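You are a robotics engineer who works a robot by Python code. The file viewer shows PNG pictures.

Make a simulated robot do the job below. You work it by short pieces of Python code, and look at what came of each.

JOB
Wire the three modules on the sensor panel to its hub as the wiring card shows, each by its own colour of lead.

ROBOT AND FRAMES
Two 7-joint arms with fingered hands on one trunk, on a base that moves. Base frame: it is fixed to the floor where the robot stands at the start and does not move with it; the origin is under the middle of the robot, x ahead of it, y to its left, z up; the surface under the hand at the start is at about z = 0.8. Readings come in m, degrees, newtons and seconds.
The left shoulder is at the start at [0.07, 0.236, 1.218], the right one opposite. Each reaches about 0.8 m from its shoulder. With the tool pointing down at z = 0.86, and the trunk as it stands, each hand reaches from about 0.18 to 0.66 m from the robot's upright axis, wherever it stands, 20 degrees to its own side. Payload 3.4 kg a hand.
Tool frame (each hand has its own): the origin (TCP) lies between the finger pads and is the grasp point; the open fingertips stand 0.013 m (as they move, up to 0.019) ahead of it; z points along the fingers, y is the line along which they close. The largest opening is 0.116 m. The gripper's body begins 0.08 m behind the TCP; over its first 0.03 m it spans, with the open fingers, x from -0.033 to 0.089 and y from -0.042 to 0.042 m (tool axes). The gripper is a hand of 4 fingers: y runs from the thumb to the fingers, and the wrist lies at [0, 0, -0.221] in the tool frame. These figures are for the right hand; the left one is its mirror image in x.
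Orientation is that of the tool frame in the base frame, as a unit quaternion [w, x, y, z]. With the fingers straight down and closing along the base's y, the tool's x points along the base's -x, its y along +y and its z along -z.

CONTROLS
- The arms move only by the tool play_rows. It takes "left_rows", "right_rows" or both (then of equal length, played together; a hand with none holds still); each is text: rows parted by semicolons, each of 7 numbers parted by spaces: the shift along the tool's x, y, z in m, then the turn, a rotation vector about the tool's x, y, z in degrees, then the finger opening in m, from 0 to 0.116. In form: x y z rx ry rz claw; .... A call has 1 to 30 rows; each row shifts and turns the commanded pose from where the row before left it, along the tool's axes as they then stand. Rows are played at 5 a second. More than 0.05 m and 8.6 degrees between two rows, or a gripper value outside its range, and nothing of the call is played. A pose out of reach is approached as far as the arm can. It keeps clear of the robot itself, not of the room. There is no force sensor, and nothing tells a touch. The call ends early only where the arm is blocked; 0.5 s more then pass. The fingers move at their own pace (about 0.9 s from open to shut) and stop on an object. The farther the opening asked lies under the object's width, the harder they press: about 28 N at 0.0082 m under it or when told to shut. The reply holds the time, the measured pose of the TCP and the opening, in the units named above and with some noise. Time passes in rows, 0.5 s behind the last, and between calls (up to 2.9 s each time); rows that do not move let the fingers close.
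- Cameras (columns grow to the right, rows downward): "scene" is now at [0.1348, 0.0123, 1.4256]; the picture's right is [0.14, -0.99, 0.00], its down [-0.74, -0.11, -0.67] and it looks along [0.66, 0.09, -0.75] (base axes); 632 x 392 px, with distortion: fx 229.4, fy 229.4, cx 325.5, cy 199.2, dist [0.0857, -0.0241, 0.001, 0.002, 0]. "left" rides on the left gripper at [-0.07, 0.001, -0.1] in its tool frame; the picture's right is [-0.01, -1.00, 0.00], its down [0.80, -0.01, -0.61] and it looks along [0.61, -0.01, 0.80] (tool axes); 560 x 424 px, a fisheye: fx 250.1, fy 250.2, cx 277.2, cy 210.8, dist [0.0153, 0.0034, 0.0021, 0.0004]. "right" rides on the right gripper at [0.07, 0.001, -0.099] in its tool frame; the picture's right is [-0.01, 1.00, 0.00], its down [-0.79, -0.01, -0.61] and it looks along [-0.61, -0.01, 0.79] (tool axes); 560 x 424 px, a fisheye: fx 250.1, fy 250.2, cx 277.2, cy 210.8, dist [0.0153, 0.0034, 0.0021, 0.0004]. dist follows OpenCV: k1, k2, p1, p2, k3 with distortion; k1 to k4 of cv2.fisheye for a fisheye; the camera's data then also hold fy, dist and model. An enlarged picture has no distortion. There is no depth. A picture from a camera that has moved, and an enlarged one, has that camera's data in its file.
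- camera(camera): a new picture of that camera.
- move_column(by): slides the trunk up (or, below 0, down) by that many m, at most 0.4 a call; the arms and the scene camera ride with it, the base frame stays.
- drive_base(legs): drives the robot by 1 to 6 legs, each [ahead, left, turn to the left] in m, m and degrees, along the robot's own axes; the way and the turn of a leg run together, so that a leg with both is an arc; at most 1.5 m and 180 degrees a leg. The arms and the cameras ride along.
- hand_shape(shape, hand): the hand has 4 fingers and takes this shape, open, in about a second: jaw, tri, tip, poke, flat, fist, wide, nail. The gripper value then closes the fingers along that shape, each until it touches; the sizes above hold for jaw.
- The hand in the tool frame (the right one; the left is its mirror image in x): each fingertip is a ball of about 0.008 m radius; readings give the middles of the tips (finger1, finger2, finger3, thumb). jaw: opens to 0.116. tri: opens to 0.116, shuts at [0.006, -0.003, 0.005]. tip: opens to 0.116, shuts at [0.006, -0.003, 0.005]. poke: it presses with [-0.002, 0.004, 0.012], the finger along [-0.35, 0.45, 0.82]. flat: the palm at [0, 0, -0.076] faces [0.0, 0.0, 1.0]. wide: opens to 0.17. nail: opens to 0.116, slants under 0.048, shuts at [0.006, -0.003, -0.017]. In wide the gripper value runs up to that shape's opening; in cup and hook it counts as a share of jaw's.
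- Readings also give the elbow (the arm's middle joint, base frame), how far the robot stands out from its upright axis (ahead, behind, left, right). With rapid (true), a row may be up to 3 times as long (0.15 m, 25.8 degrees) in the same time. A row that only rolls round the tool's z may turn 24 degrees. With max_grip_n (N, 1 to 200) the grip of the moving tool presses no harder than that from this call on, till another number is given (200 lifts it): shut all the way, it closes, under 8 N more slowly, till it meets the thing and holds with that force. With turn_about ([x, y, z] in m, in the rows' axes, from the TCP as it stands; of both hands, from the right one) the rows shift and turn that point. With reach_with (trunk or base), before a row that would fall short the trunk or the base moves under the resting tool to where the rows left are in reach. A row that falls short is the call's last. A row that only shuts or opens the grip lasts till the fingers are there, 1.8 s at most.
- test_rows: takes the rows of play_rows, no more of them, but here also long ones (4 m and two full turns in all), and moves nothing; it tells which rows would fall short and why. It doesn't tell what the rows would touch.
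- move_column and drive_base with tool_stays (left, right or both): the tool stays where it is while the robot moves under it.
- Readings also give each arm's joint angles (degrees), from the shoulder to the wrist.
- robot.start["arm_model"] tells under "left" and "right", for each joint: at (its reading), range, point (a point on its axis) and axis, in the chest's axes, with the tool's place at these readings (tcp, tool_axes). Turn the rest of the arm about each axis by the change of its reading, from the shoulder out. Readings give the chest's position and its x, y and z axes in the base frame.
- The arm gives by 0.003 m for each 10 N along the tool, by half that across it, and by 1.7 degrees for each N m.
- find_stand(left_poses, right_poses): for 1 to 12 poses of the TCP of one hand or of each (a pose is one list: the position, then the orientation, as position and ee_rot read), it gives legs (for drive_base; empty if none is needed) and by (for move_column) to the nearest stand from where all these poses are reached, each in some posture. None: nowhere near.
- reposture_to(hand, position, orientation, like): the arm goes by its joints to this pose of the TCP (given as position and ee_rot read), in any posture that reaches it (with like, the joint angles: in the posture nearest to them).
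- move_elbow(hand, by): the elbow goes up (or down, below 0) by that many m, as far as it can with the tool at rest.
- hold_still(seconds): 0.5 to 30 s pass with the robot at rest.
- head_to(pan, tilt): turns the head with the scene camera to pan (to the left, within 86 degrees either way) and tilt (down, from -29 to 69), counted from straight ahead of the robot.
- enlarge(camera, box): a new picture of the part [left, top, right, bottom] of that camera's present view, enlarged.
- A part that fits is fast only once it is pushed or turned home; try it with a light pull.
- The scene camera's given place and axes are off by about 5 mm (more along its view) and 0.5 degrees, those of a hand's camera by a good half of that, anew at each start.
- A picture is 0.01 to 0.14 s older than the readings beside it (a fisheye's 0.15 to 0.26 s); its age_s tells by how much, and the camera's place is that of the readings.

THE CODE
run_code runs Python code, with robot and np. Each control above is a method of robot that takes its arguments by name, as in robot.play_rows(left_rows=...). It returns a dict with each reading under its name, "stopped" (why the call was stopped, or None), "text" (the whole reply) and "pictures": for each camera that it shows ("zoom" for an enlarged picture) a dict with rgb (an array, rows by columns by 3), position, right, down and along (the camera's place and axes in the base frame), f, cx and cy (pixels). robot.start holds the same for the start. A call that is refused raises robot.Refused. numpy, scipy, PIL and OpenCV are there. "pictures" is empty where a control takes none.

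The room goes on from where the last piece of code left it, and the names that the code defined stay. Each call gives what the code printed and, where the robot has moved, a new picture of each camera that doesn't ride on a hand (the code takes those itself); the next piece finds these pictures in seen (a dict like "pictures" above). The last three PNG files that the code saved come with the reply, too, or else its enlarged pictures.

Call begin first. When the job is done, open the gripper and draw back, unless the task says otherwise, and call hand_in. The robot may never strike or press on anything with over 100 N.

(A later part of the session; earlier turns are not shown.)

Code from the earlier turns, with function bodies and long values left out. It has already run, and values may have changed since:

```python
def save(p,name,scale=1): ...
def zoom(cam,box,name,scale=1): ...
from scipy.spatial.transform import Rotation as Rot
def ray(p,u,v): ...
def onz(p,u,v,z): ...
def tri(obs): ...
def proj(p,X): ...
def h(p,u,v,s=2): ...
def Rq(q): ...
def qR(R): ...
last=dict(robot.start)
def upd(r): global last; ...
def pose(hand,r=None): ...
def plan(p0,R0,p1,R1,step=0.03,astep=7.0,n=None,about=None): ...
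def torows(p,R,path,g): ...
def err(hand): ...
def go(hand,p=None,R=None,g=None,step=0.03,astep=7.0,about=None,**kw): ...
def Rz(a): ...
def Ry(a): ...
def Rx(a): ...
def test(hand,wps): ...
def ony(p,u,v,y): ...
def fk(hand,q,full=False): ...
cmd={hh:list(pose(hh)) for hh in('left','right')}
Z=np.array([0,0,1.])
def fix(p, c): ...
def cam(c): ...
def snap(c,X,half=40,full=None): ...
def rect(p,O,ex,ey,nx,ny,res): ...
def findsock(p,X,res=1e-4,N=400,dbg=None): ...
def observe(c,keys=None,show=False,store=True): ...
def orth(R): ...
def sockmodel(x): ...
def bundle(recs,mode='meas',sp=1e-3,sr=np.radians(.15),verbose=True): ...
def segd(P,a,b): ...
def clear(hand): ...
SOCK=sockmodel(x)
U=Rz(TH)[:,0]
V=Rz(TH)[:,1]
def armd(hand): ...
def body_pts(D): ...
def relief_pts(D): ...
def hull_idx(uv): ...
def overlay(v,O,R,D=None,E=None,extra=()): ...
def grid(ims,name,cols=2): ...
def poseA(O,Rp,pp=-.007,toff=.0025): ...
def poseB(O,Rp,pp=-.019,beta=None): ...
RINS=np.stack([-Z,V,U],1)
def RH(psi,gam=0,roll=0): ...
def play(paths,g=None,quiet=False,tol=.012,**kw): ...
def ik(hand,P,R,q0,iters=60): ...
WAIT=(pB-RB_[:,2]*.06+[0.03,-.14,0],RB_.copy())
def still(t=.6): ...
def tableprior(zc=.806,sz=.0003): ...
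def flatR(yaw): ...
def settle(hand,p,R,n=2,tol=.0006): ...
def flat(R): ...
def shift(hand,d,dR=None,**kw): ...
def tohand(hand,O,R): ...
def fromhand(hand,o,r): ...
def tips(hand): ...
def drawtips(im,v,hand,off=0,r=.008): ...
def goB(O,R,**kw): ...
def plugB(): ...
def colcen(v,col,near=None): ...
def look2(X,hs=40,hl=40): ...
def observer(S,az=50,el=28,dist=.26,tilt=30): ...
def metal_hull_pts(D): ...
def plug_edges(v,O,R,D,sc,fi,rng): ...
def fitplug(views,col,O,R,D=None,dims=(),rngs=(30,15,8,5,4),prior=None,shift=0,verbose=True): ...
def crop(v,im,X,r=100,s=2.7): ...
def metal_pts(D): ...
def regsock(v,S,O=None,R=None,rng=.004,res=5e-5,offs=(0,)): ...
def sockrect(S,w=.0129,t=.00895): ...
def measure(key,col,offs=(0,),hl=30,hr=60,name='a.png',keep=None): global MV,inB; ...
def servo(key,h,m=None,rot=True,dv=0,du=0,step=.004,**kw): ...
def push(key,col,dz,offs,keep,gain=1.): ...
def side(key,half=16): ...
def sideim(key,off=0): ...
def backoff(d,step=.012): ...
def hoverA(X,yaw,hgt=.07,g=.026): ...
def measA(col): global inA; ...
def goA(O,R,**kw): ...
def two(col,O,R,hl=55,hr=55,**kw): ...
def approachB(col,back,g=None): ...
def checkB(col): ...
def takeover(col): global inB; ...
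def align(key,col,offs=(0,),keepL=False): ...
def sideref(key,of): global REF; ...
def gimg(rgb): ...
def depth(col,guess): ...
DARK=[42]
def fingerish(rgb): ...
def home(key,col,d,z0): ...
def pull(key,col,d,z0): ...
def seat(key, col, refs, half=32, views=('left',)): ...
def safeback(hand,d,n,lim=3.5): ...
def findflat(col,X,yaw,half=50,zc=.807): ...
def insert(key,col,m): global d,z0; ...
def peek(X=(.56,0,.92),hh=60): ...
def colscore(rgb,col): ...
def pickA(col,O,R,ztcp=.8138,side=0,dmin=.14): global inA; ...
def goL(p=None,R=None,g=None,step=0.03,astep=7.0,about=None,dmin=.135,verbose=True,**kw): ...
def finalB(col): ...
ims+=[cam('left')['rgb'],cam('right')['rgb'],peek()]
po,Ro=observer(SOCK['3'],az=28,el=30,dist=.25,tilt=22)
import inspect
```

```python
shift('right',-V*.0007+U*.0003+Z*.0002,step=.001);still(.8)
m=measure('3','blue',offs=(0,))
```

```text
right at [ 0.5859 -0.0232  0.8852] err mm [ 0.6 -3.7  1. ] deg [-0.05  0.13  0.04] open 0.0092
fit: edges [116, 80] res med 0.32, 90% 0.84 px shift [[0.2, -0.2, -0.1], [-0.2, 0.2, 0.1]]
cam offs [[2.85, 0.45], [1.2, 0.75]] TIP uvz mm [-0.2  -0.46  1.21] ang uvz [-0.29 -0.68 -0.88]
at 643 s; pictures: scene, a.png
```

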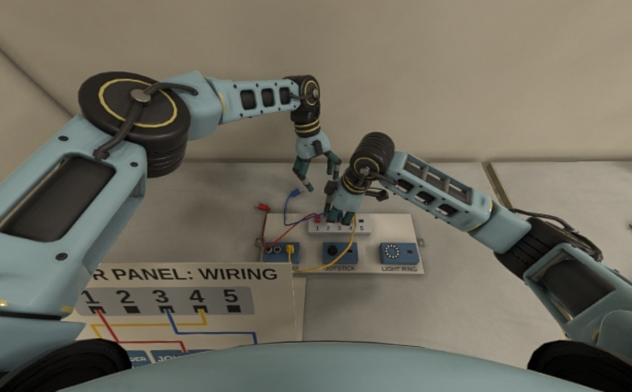

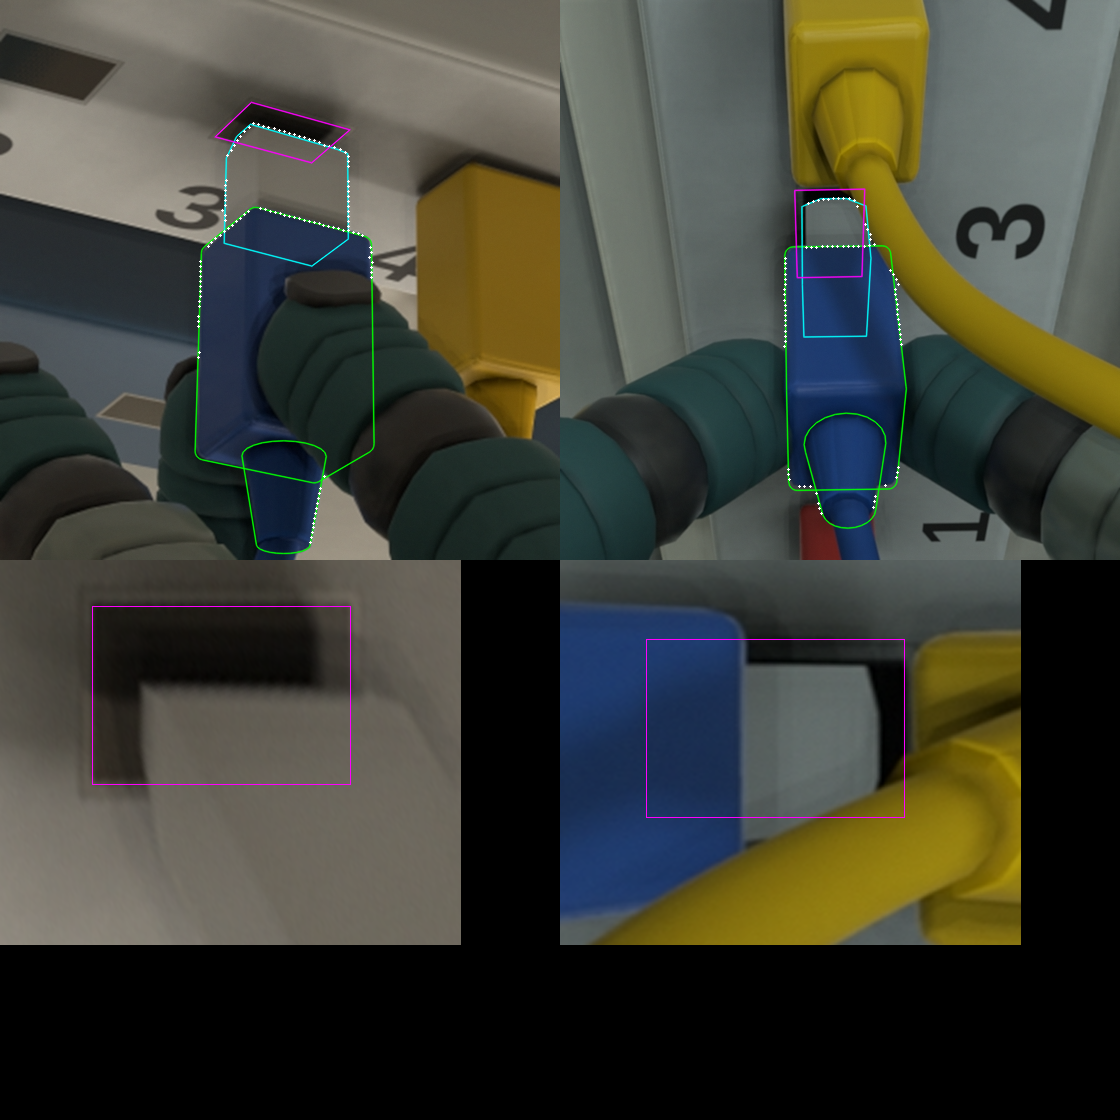

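```python
insert('3','blue',m)
```

```text
right at [ 0.5864 -0.022   0.8806] err mm [ 1.1 -2.8  1.1] deg [-0.22 -0.03 -0.06] open 0.0092
depth 3.10 uv [-0.26  0.47] ang [-1.6 -0.7 -0.2] n 67 imshift 0 -1 cmdz 0.8795
right at [ 0.5874 -0.0229  0.8764] err mm [ 2.1 -3.7  1.4] deg [-0.2  -0.02 -0.14] open 0.0093
depth 6.41 uv [-0.08  0.07] ang [-0.5 -0.1 -0.1] n 80 imshift 2 -2 cmdz 0.8750
depth 7.71 uv [-0.16  0.16] ang [-1.2 -0.4 -0. ] n 86 imshift 3 -3 cmdz 0.8720
   tips [0.0189, 0.0103, 0.0038] [0.0176, -0.0114, 0.0042]
depth 8.62 uv [-0.14  0.15] ang [-1.3 -0.4  0. ] n 84 imshift 4 -4 cmdz 0.8690
   tips [0.0189, 0.0103, 0.0038] [0.0176, -0.0114, 0.0042]
depth 12.61 uv [-0.11  0.15] ang [-1.9 -0.9 -0.3] n 79 imshift 3 -4 cmdz 0.8660
   tips [0.0189, 0.0103, 0.0038] [0.0176, -0.0114, 0.0042]
depth 12.98 uv [-0.   -0.03] ang [-1.1 -0.2 -0.1] n 80 imshift 4 -7 cmdz 0.8635
   tips [0.0189, 0.0103, 0.0038] [0.018, -0.0112, 0.0026]
right at [ 0.5879 -0.0223  0.8715] err mm [ 2.6 -3.1 -1.5] deg [-0.21  0.14 -0.12] open 0.0094
depth 12.94 uv [-0.13  0.14] ang [-1.8 -0.6 -0.1] n 82 imshift -4 0 cmdz 0.8730
at 655 s; pictures: scene, a.png
```

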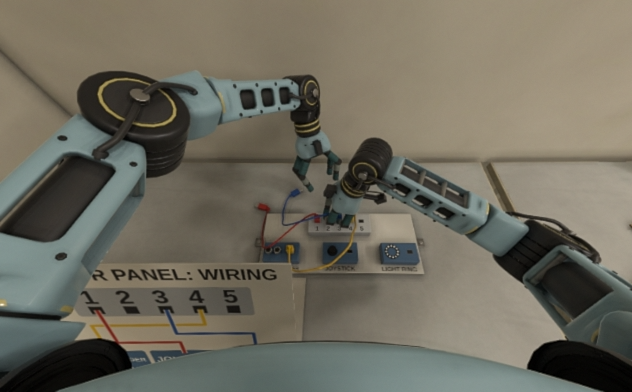

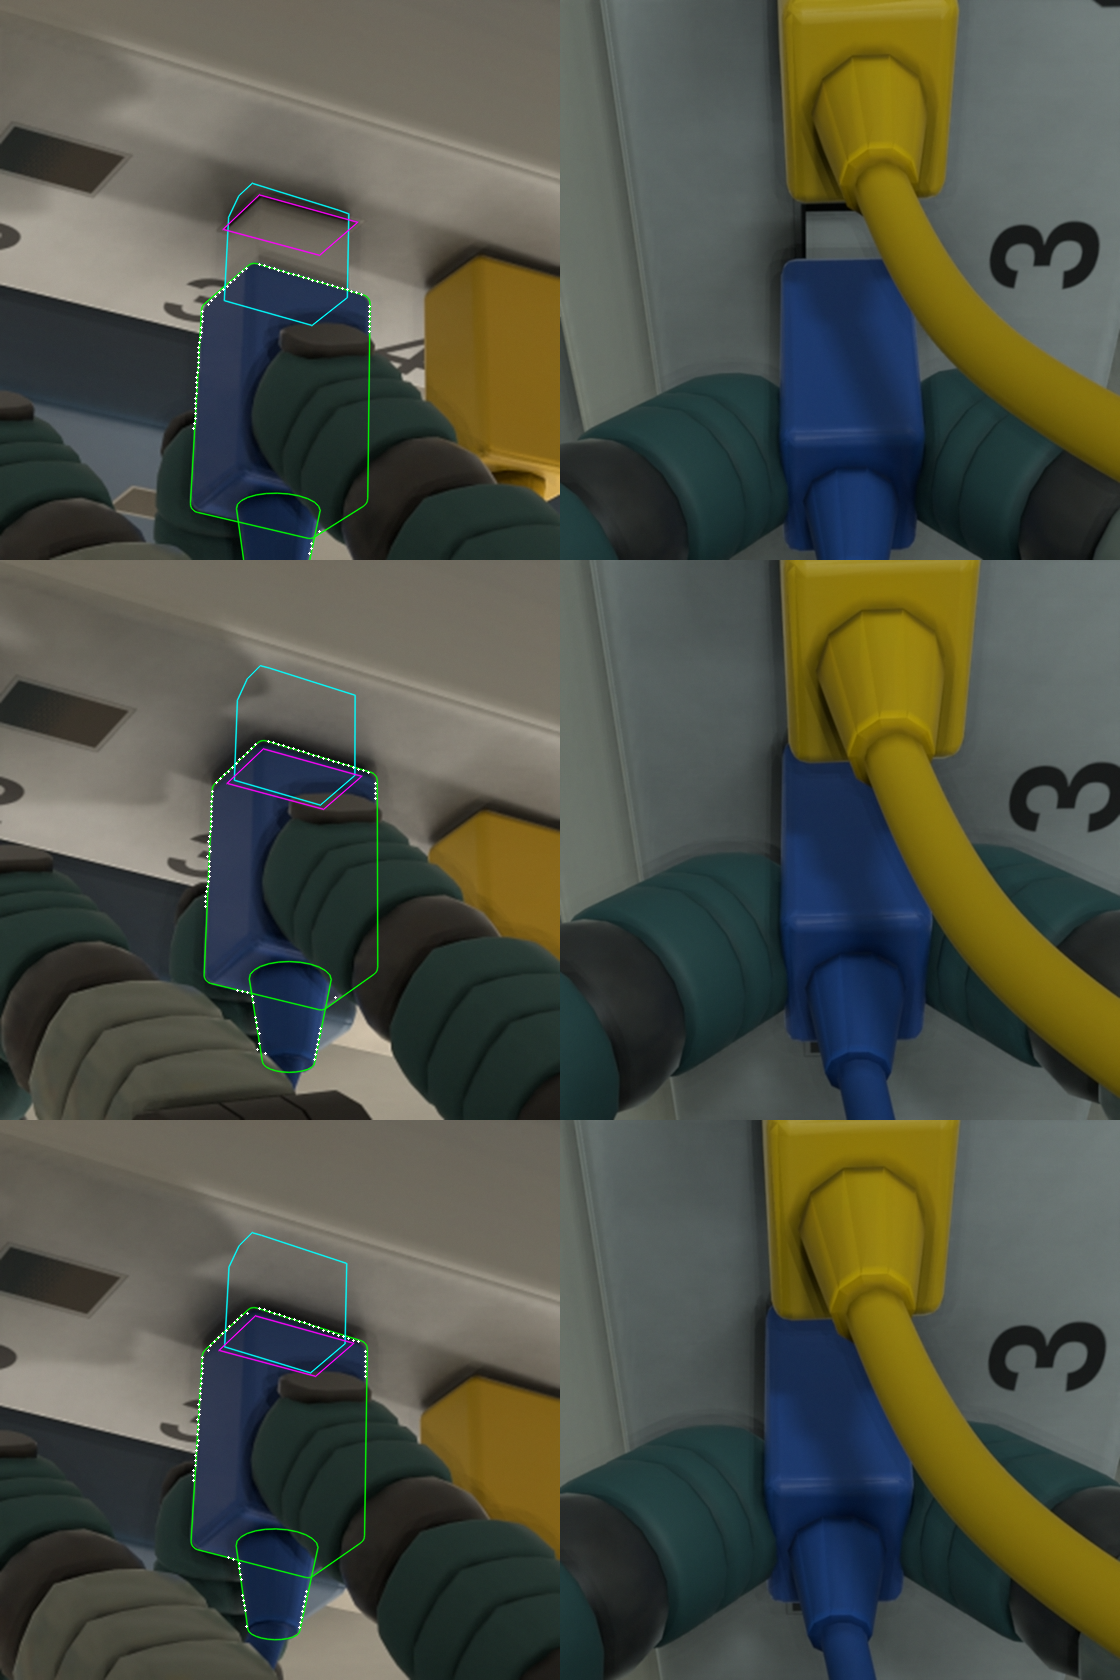

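```python
shift('right',-Z*.0022);go('right',g=.036);still(.5)
safeback('right',-cmd['right'][1][:,2]*.04,4,lim=4);still(.5)
grid([cam('left')['rgb'],cam('right')['rgb'],peek(SOCK['3']+Z*.05,55)],'a.png')
```

```text
right at [ 0.5881 -0.0222  0.8716] err mm [ 2.8 -3.   0.8] deg [-0.13  0.04  0.03] open 0.0093
right at [ 0.5879 -0.0216  0.8729] err mm [ 2.6 -2.4  2.1] deg [-0.3   0.05 -0.05] open 0.0364
moved, lag [-0.2  0.3 -1.4]
at 663 s; pictures: scene, a.png
```

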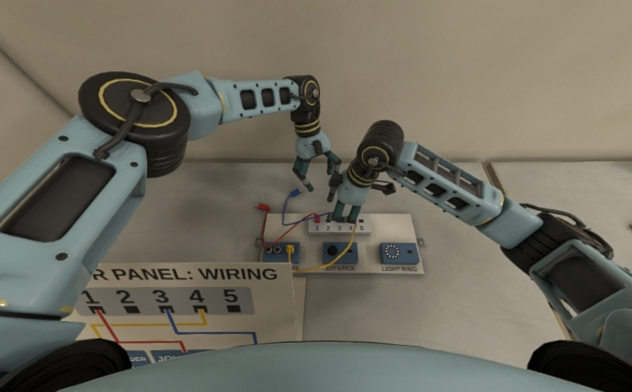

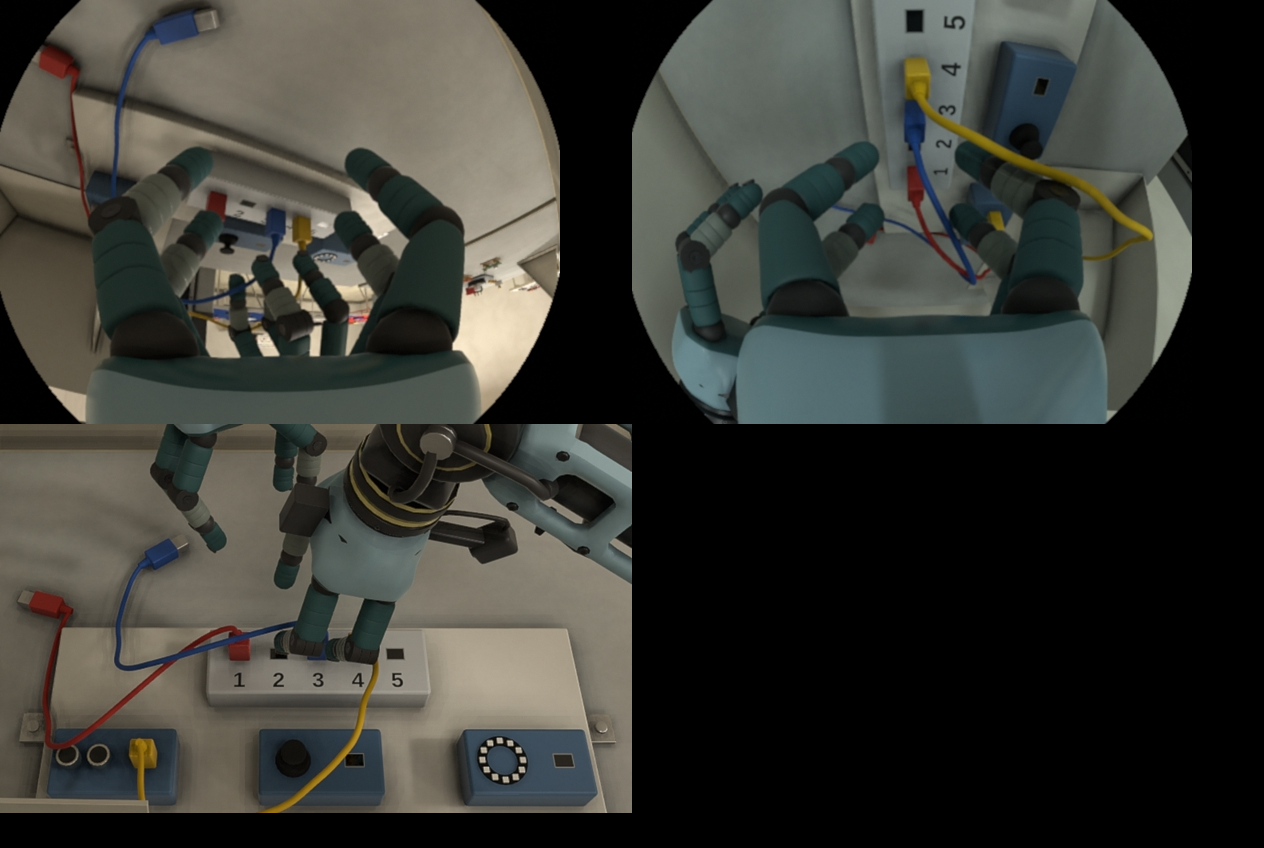

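```python
safeback('right',-cmd['right'][1][:,2]*.04+Z*.01,4,lim=4)
safeback('right',Z*.05-V*.03,5,lim=4);still(.5)
DARK[0]=0;d,im,_=depth('blue',.0125);DARK[0]=42
print(WAIT, cmd['left'], armd('left'))
grid([cam('left')['rgb'],cam('right')['rgb'],peek(SOCK['3']+Z*.05,70),im],'a.png')
```

```text
moved, lag [-0.2 -0.2 -0.4]
moved, lag [-0.8 -0.1 -0.1]
depth 12.82 uv [-0.07 -0.04] ang [-1.2  0.1 -0.1] n 130 imshift -2 0 cmdz 1.0073
(array([ 0.6805, -0.1763,  1.0906]), array([[ 0.8811,  0.2212,  0.418 ],
       [ 0.0154, -0.8969,  0.442 ],
       [ 0.4726, -0.383 , -0.7937]])) [array([0.6818, 0.0261, 0.9013]), array([[-0.7566, -0.5781, -0.3057],
       [-0.536 ,  0.816 , -0.2166],
       [ 0.3746,  0.    , -0.9272]])] 0.15040126493226397
at 671 s; pictures: scene, a.png
```

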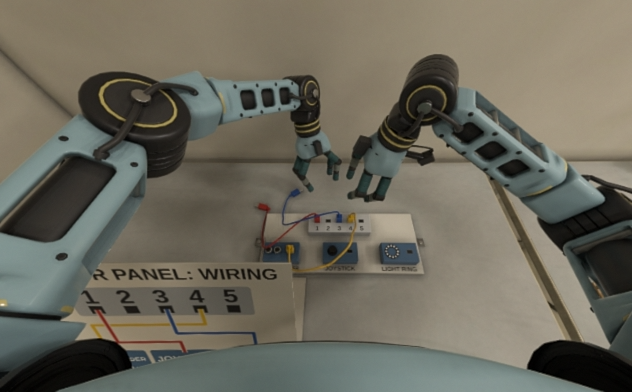

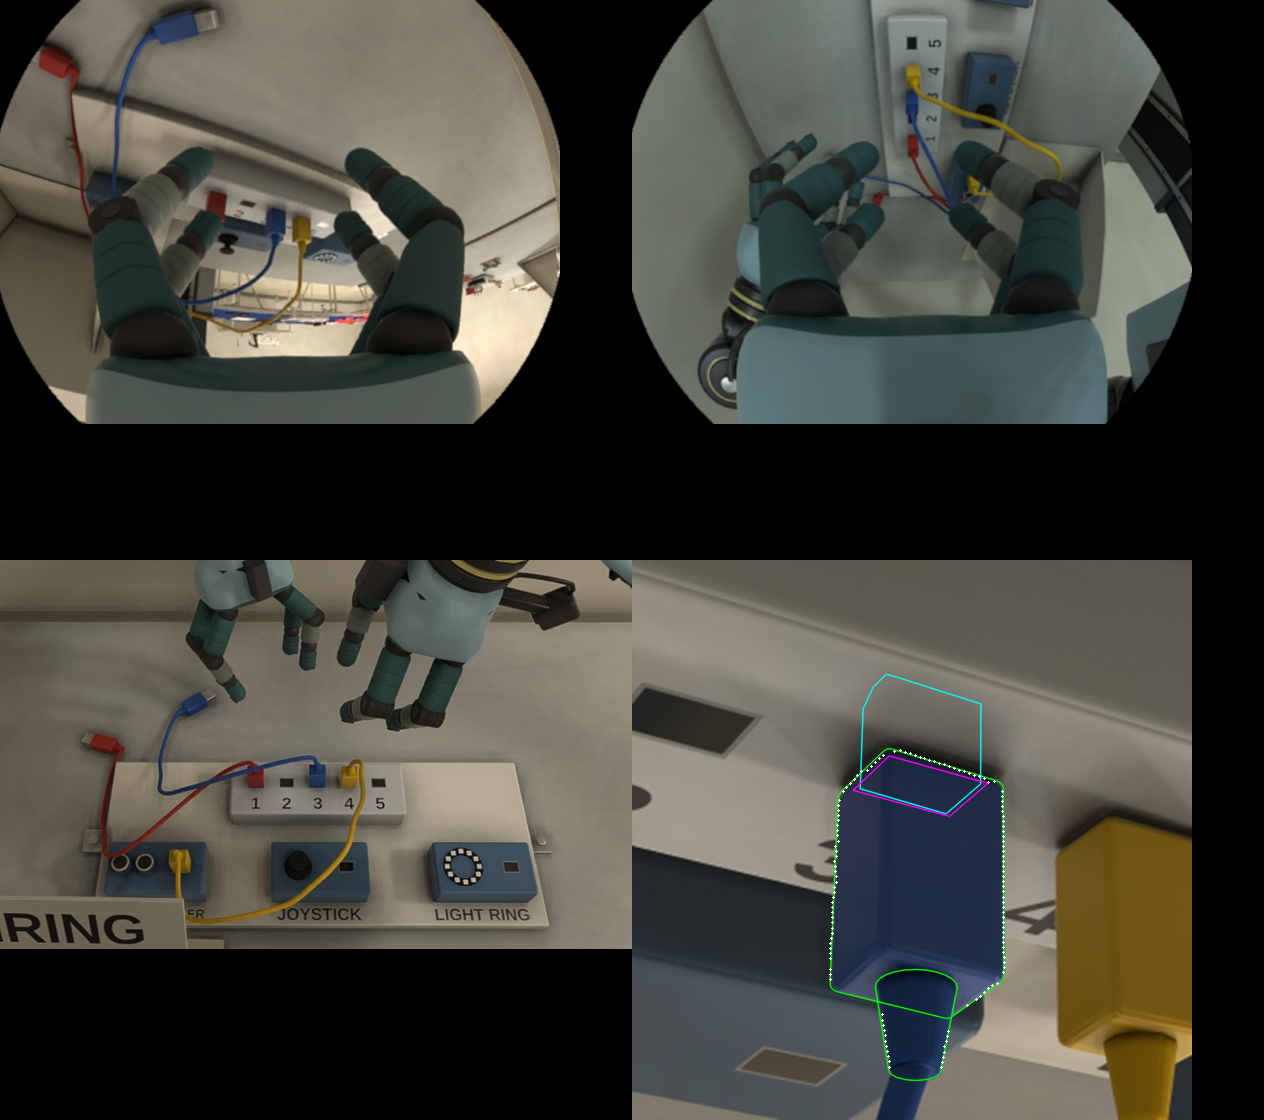

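```python
go('right',*WAIT,g=.036)
v=snap('left',np.array([.69,.10,.807]),50);c=onz(v,*colcen(v,'blue'),.809);print(c)
goL(cmd['left'][0]+Z*.03)
hoverA([.69,.10,.807],-45)
O,R,im=findflat('blue',[.69,.10,.807],-45)
grid([v['rgb'],im,cam('left')['rgb']],'a.png')
```

```text
right at [ 0.6824 -0.1785  1.0927] err mm [ 1.9 -2.2  2.1] deg [-0.03 -0.27 -0.02] open 0.0364
[0.6862 0.1079 0.809 ]
left at [0.6817 0.0263 0.9303] err mm [-0.1  0.2 -1. ] deg [-0.28  0.1   0.7 ] open 0.0599
  min card dist 0.161 [97.4, 2.6, -125.8, 50.5, -39.1, 78.0, -28.0]
left at [0.6972 0.0926 0.8836] err mm [-1.3  1.1 -0.9] deg [0.04 0.11 0.44] open 0.0265
  min card dist 0.160 [99.5, 13.2, -126.7, 72.8, -68.7, 60.8, -91.0]
fit: edges [84] res med 0.18, 90% 0.41 px 
plug [0.6951 0.0974 0.8071] yaw -47.6 tilt [-0.0029  0.0021]
at 685 s; pictures: scene, a.png
```

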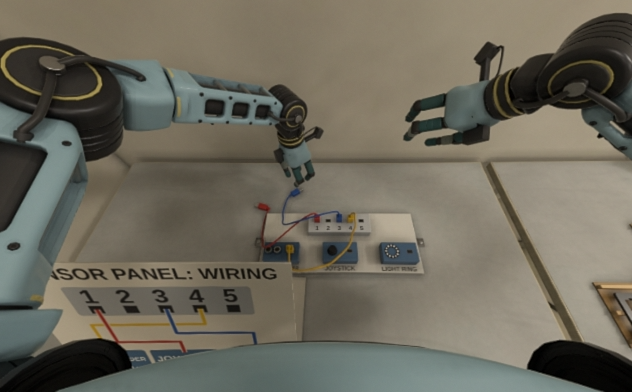

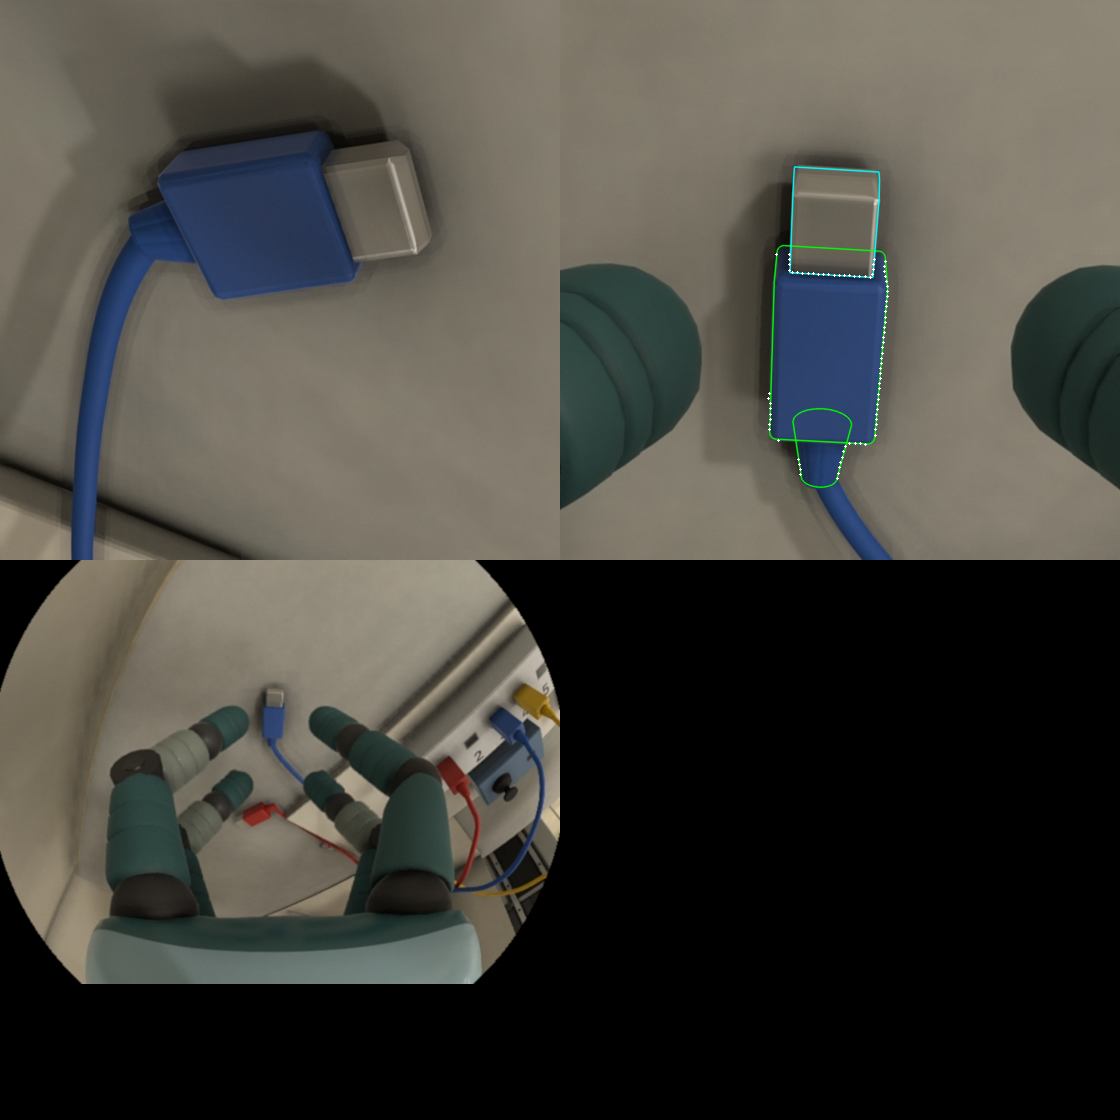

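```python
pickA('blue',O,R)
```

```text
left at [0.7024 0.0894 0.8323] err mm [-0.8  0.9  0.5] deg [0.05 0.1  0.56] open 0.0265
  min card dist 0.142 [90.4, 10.8, -124.3, 64.9, -73.6, 59.5, -94.9]
left settled [ 0.6  0.2 -0.2] [-0.01  0.26  0.05]
left card dist: upper 0.140 fore 0.173 hand 0.267 elbow [0.483 0.242 1.2  ] q [89.7, 10.2, -124.1, 63.5, -73.4, 59.7, -96.1]
fit: edges [115] res med 0.26, 90% 0.87 px 
plug [0.6974 0.0964 0.8067] yaw -47.5 tilt [ 0.0071 -0.0016]
left at [0.7061 0.0862 0.8132] err mm [-2.1 -0.3 -0.6] deg [-0.02  0.26  0.52] open 0.0264
off [ 0.7003 -1.2351 -0.6   ]
left card dist: upper 0.131 fore 0.162 hand 0.269 elbow [0.484 0.235 1.186] q [87.0, 8.5, -124.2, 60.0, -73.9, 58.5, -97.1]
left at [0.7062 0.0858 0.8134] err mm [-2.  -0.7 -0.4] deg [0.18 0.42 0.52] open 0.011
[[-0.0189, 0.0139, 0.0039], [0.019, 0.0151, 0.0053], [0.0192, -0.015, 0.0049], [-0.0183, -0.0124, 0.0051]]
left at [0.7074 0.0882 0.8367] err mm [-0.8  1.7 -2.1] deg [0.24 0.27 0.52] open 0.0019
fit: edges [125] res med 0.15, 90% 0.42 px 
inA [ 0.0145 -0.0017  0.006 ] [[-0.9999 -0.0077  0.0077]
 [-0.0077  1.      0.0033]
 [-0.0077  0.0032 -1.    ]]
at 695 s; pictures: scene, a.png
```

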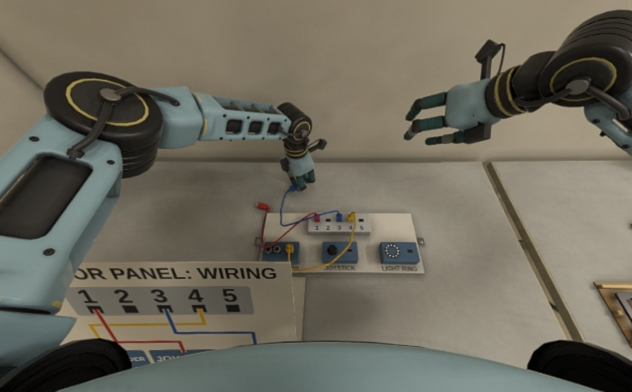

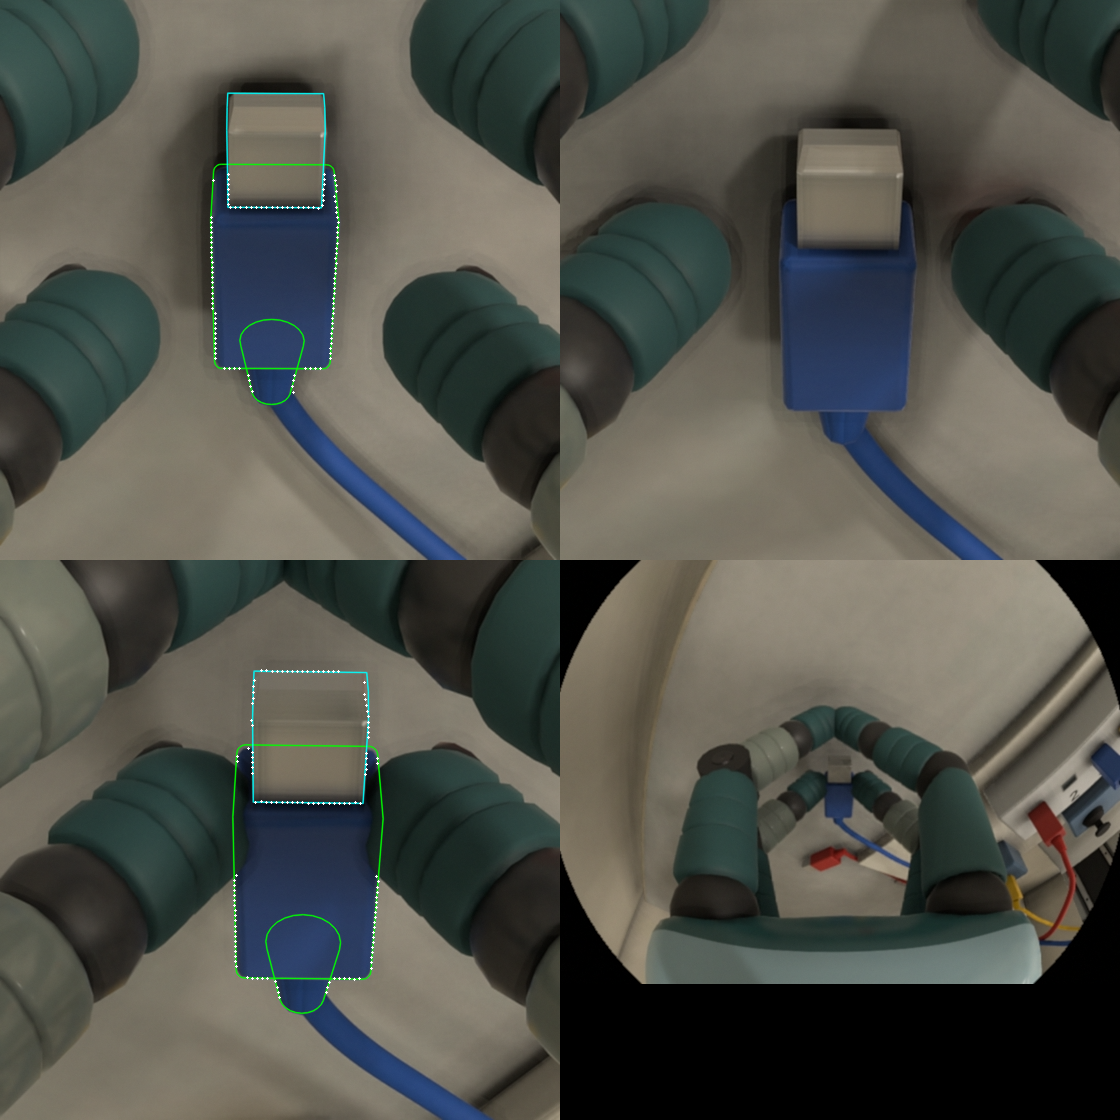

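```python
goA(np.array([.705,.085,.92]),Rz(-25),step=.015)
HO=(np.array([.71,.02,1.03]),RH(25,41,25));goA(*HO,step=.015)
if armd('left')<.16: upd(robot.move_elbow(hand='left',by=.08))
still();im=measA('blue');clear('left')
grid([im,cam('left')['rgb'],cam('right')['rgb'],peek(np.array([.62,0,.95]),80)],'a.png')
```

```text
left at [0.7175 0.0805 0.9243] err mm [-1.4  0.  -1.6] deg [-0.01  0.19  0.43] open 0.0019
  min card dist 0.172 [102.2, 9.2, -125.6, 65.9, -63.2, 66.3, -74.6]
left at [0.7167 0.0314 1.0195] err mm [-1.2  1.  -1.7] deg [-0.01  0.13  0.55] open 0.0019
  min card dist 0.149 [93.5, 35.7, -119.5, 76.4, 7.7, 48.1, -64.1]
fit: edges [42] res med 0.20, 90% 1.07 px 
inA [-0.0041  0.003  -0.0125] [[-0.9548  0.2908  0.0609]
 [ 0.2929  0.8865  0.3583]
 [ 0.0502  0.36   -0.9316]]
left card dist: upper 0.179 fore 0.210 hand 0.306 elbow [0.449 0.321 1.266] q [106.6, 26.6, -142.6, 77.0, 35.2, 52.7, -79.1]
at 712 s; pictures: scene, a.png
```

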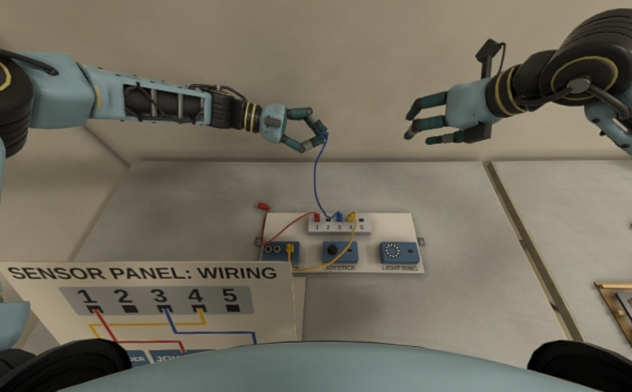

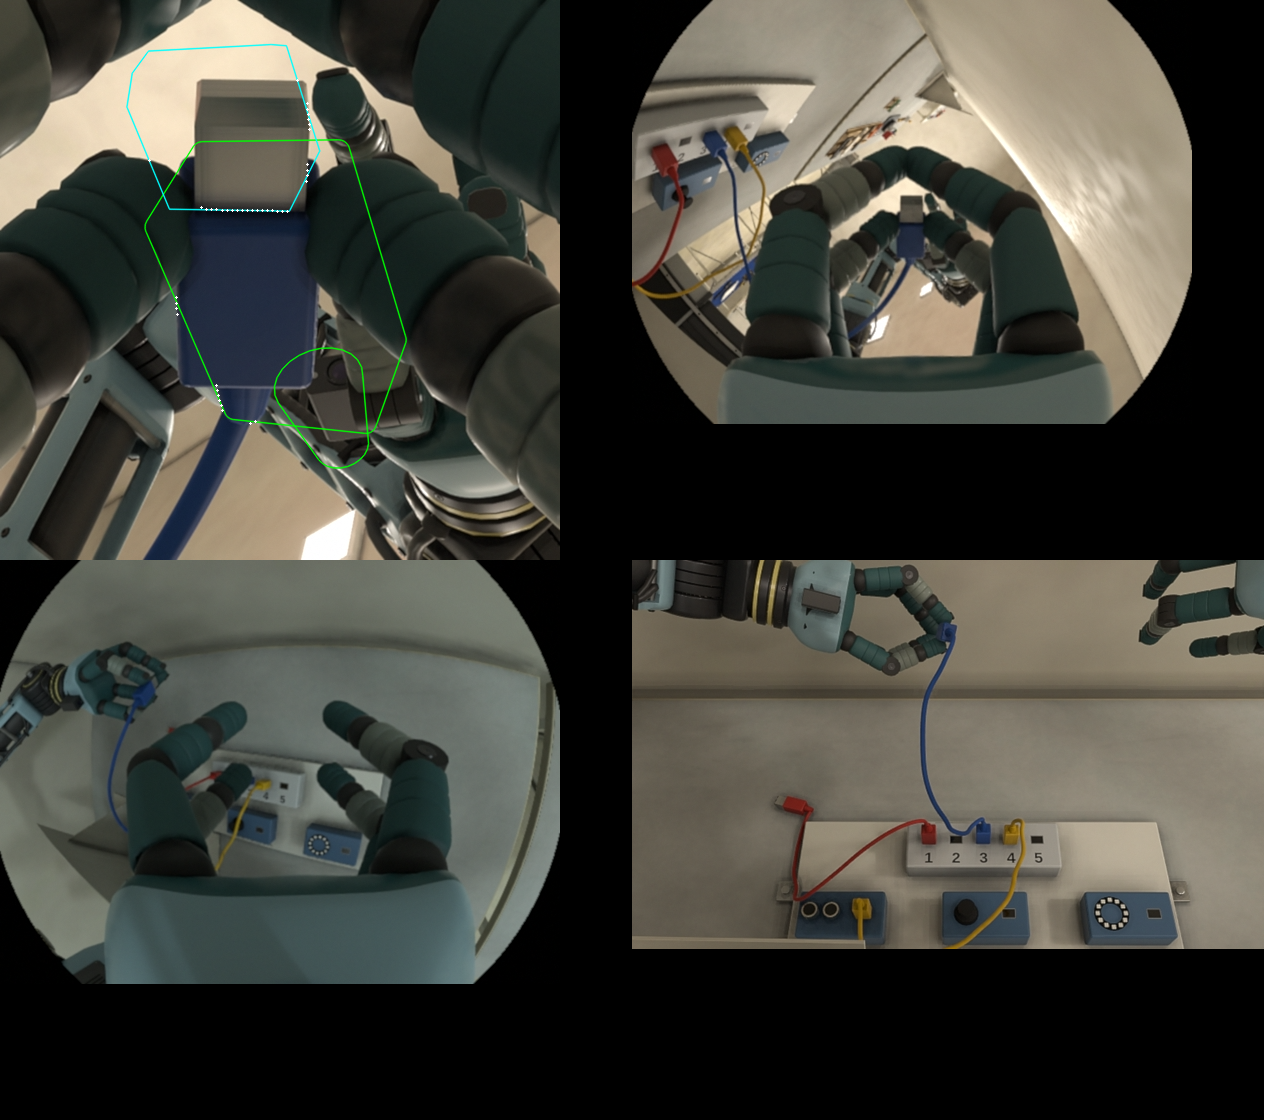

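```python
inA=(np.array([.0145,-.0017,.006]),Rot.from_matrix(np.array([[-0.9999,-0.0077,0.0077],[-0.0077,1,0.0033],[-0.0077,0.0032,-1]])).as_matrix())
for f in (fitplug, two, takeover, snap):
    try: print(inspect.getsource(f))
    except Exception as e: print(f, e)
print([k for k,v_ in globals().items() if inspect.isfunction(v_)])
```

```text
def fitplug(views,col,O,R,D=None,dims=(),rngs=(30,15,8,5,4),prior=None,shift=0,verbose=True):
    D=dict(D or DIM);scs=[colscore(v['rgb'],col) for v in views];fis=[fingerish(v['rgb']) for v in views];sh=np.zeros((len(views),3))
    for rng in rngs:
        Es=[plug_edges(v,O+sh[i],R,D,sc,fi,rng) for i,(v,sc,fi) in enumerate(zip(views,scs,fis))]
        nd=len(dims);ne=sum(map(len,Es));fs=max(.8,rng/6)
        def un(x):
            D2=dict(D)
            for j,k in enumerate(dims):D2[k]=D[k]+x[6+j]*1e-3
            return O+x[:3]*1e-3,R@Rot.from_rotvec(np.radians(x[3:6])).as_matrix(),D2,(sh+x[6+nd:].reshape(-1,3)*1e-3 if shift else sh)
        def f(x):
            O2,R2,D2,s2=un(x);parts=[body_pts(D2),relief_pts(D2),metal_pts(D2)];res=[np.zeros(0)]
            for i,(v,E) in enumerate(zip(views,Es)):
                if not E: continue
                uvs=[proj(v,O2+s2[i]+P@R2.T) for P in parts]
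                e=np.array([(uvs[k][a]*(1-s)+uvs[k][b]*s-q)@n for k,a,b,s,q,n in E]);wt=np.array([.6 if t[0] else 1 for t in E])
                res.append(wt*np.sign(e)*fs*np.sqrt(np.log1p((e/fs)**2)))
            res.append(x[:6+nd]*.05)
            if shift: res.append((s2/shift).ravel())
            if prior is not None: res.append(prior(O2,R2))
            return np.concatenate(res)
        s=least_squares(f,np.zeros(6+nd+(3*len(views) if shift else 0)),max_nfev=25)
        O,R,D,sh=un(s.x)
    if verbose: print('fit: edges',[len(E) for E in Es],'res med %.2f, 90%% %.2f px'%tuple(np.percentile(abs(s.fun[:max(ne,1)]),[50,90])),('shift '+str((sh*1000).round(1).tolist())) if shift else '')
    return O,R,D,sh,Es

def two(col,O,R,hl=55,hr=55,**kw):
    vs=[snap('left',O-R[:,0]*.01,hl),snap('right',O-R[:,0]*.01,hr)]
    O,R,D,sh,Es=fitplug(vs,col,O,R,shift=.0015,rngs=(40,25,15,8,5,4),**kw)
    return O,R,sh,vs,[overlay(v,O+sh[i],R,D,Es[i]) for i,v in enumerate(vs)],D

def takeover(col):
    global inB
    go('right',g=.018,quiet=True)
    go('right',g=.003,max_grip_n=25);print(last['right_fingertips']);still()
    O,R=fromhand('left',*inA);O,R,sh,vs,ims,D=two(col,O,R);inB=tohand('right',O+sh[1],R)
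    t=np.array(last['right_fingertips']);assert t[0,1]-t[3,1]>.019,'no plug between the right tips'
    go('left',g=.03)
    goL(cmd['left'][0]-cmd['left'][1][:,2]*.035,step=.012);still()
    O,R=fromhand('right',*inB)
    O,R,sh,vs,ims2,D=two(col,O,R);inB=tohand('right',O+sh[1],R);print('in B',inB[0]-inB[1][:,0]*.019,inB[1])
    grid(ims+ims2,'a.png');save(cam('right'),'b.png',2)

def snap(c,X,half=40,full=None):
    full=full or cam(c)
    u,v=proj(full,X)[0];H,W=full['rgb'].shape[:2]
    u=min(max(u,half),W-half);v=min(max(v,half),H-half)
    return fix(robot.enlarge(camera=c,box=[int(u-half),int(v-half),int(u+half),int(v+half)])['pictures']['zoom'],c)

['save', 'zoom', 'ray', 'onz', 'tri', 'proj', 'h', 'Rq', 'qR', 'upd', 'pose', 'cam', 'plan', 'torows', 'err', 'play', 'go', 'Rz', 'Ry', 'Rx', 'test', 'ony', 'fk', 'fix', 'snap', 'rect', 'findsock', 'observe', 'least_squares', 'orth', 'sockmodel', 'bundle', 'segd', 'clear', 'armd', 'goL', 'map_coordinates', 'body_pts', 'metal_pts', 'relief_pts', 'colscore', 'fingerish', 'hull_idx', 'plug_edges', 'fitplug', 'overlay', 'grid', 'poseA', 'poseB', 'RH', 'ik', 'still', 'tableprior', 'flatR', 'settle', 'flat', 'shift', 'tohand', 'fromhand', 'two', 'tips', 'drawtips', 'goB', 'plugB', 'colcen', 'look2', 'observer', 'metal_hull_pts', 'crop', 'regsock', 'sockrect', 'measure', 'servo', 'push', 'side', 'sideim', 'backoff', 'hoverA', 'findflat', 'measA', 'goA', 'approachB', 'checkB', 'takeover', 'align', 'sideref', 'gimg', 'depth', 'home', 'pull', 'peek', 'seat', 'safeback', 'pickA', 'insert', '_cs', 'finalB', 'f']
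at 712 s; pictures: none, as the robot has not moved
```

```python
O,R=fromhand('left',*inA);v=snap('left',O-R[:,0]*.01,55)
sc=colscore(v['rgb'],'blue');print(sc.min(),sc.max())
for (x,y) in ((245,300),(245,360),(200,240),(300,240),(250,400),(150,330),(330,380),(120,250)): print((x,y),v['rgb'][y-3:y+3,x-3:x+3].mean((0,1)).round(),sc[y,x].round(2))
grid([overlay(v,O,R),np.dstack([np.clip(sc*255,0,255).astype(np.uint8)]*3)],'a.png')
```

```text
-1.5724645 1.0733147
(245, 300) [34. 44. 63.] 0.79
(245, 360) [38. 45. 64.] 0.8
(200, 240) [28. 35. 51.] 0.82
(300, 240) [27. 35. 51.] 0.83
(250, 400) [49. 57. 77.] 0.72
(150, 330) [74. 85. 81.] 0.13
(330, 380) [32. 31. 28.] 0.06
(120, 250) [14. 24. 21.] 0.01
at 712 s; pictures: a.png
```

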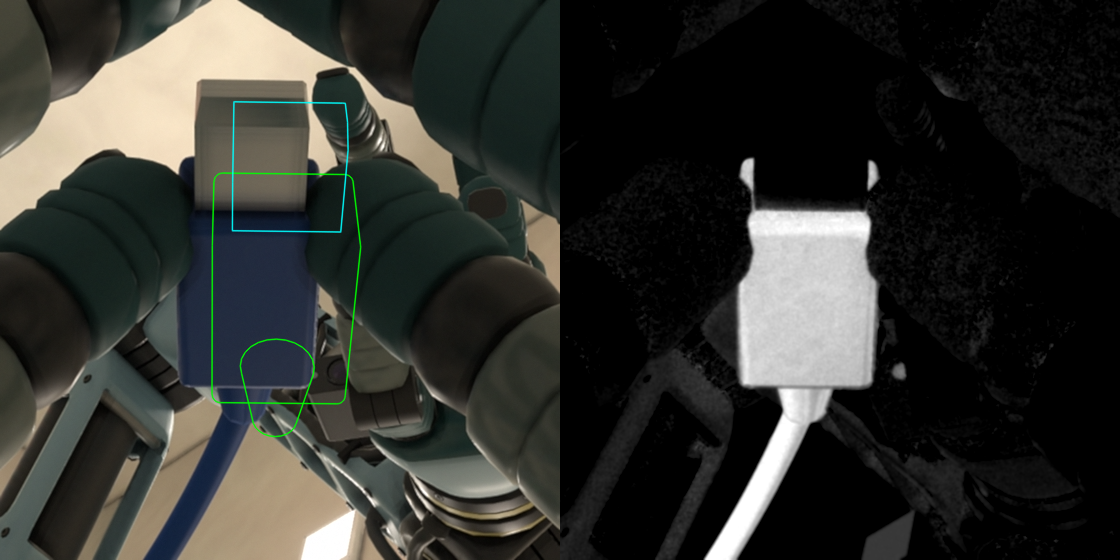

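```python
inA=(inA[0]+np.array([-.001,.0038,-.0015]),inA[1])
im=measA('blue');print(last['left_fingertips']);grid([im],'a.png')
```

```text
fit: edges [126] res med 0.34, 90% 0.75 px 
inA [0.0138 0.0023 0.0087] [[-0.9997 -0.0088 -0.0236]
 [-0.0089  0.9999  0.0048]
 [ 0.0235  0.005  -0.9997]]
[[-0.019, 0.0074, 0.0043], [0.0185, 0.0126, 0.0043], [0.0189, -0.0141, 0.0043], [-0.0187, -0.0028, 0.0037]]
at 712 s; pictures: a.png
```

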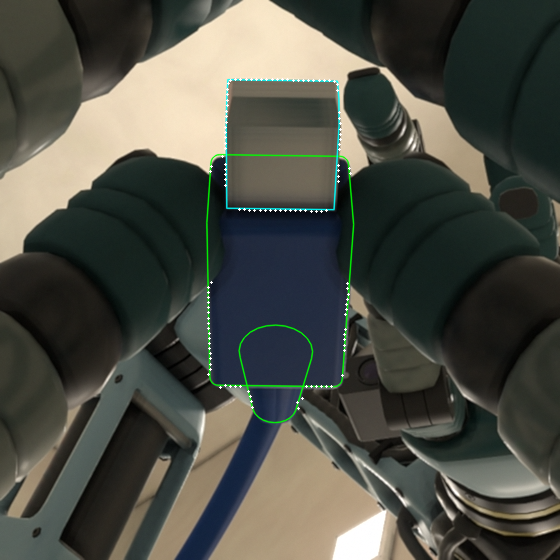

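```python
O,R=fromhand('left',*inA);pB,RB_=poseB(O,R);print(pB)
go('right',pB-RB_[:,2]*.07+[0,0,.01],RB_,g=.036,step=.02);still()
ims=approachB('blue',.025)
grid(ims+[cam('right')['rgb'],peek(O,50)],'a.png')
```

```text
[0.6755 0.0124 1.0342]
right at [ 0.6457 -0.0098  1.1033] err mm [2.2 0.1 1. ] deg [ 0.18 -0.19  0.29] open 0.0364
fit: edges [120, 37] res med 0.24, 90% 0.71 px shift [[-0.2, 0.5, -0.7], [0.2, -0.5, 0.7]]
pinch pt in B [0.013  0.0016 0.082 ]
right at [0.6653 0.0037 1.0564] err mm [ 2.6 -2.4  1.5] deg [ 0.01 -0.31  0.14] open 0.0364
right settled [-0.3  1.5 -1.1] [-0.17 -0.12 -0.15]
at 720 s; pictures: scene, a.png
```

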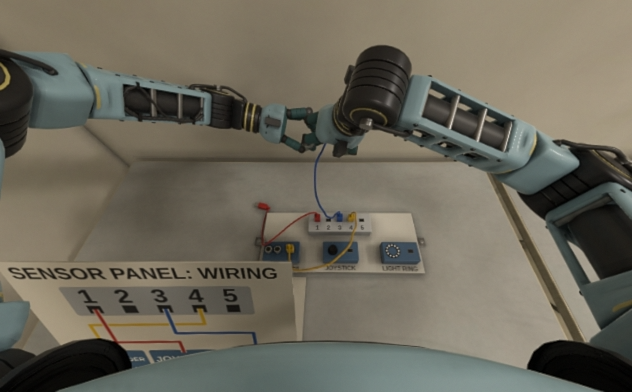

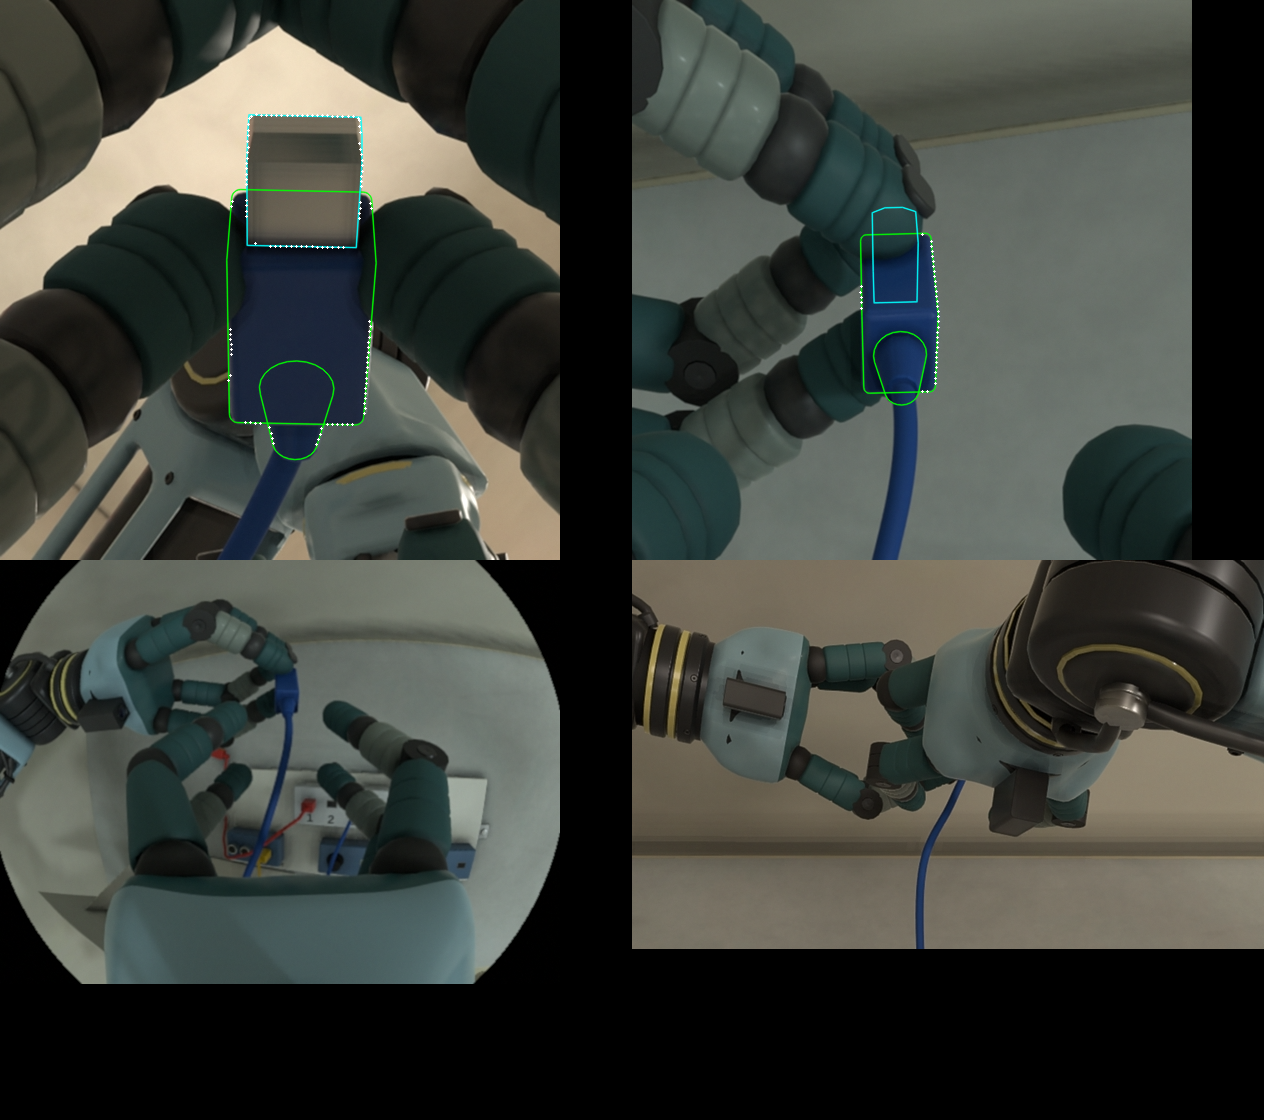

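```python
finalB('blue')
```

```text
fit: edges [114, 59] res med 0.27, 90% 0.87 px shift [[-0.4, 0.7, -1.0], [0.4, -0.7, 1.0]]
pinch pt in B [0.021  0.0005 0.0281]
right at [0.6777 0.0148 1.0364] err mm [ 2.2 -1.6  1.2] deg [-0.05 -0.01 -0.19] open 0.0282
right settled [-1.8  0.3  1.1] [ 0.1  -0.31 -0.07]
fit: edges [78, 73] res med 0.20, 90% 0.63 px shift [[-0.7, 0.1, -0.7], [0.7, -0.1, 0.7]]
pinch err [1.1016 0.9306 1.2811]
right at [0.6767 0.0141 1.0363] err mm [ 1.9 -1.5  1.9] deg [ 0.08 -0.19 -0.35] open 0.0092
[[0.0192, 0.0135, 0.0045], [-0.0191, 0.0056, 0.0019], [-0.0193, -0.0059, 0.0006], [0.0195, -0.0102, 0.0038]]
fit: edges [107, 48] res med 0.21, 90% 0.66 px shift [[-0.4, 0.4, -0.9], [0.4, -0.4, 0.9]]
left at [0.7167 0.0314 1.02  ] err mm [-1.2  1.  -1.2] deg [-0.03  0.27  0.57] open 0.0305
left at [0.7122 0.0636 1.0303] err mm [-1.4  0.3 -1.9] deg [-0.03  0.27  0.57] open 0.0301
  min card dist 0.179 [107.7, 32.8, -140.6, 78.3, 28.4, 54.6, -75.4]
fit: edges [133, 99] res med 0.26, 90% 0.70 px shift [[0.3, 0.2, -1.4], [-0.3, -0.2, 1.4]]
in B [0.0186 0.0012 0.0032] [[ 0.2674 -0.9636  0.0004]
 [-0.0082 -0.0027 -1.    ]
 [ 0.9635  0.2674 -0.0087]]
at 729 s; pictures: scene, a.png, b.png
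```

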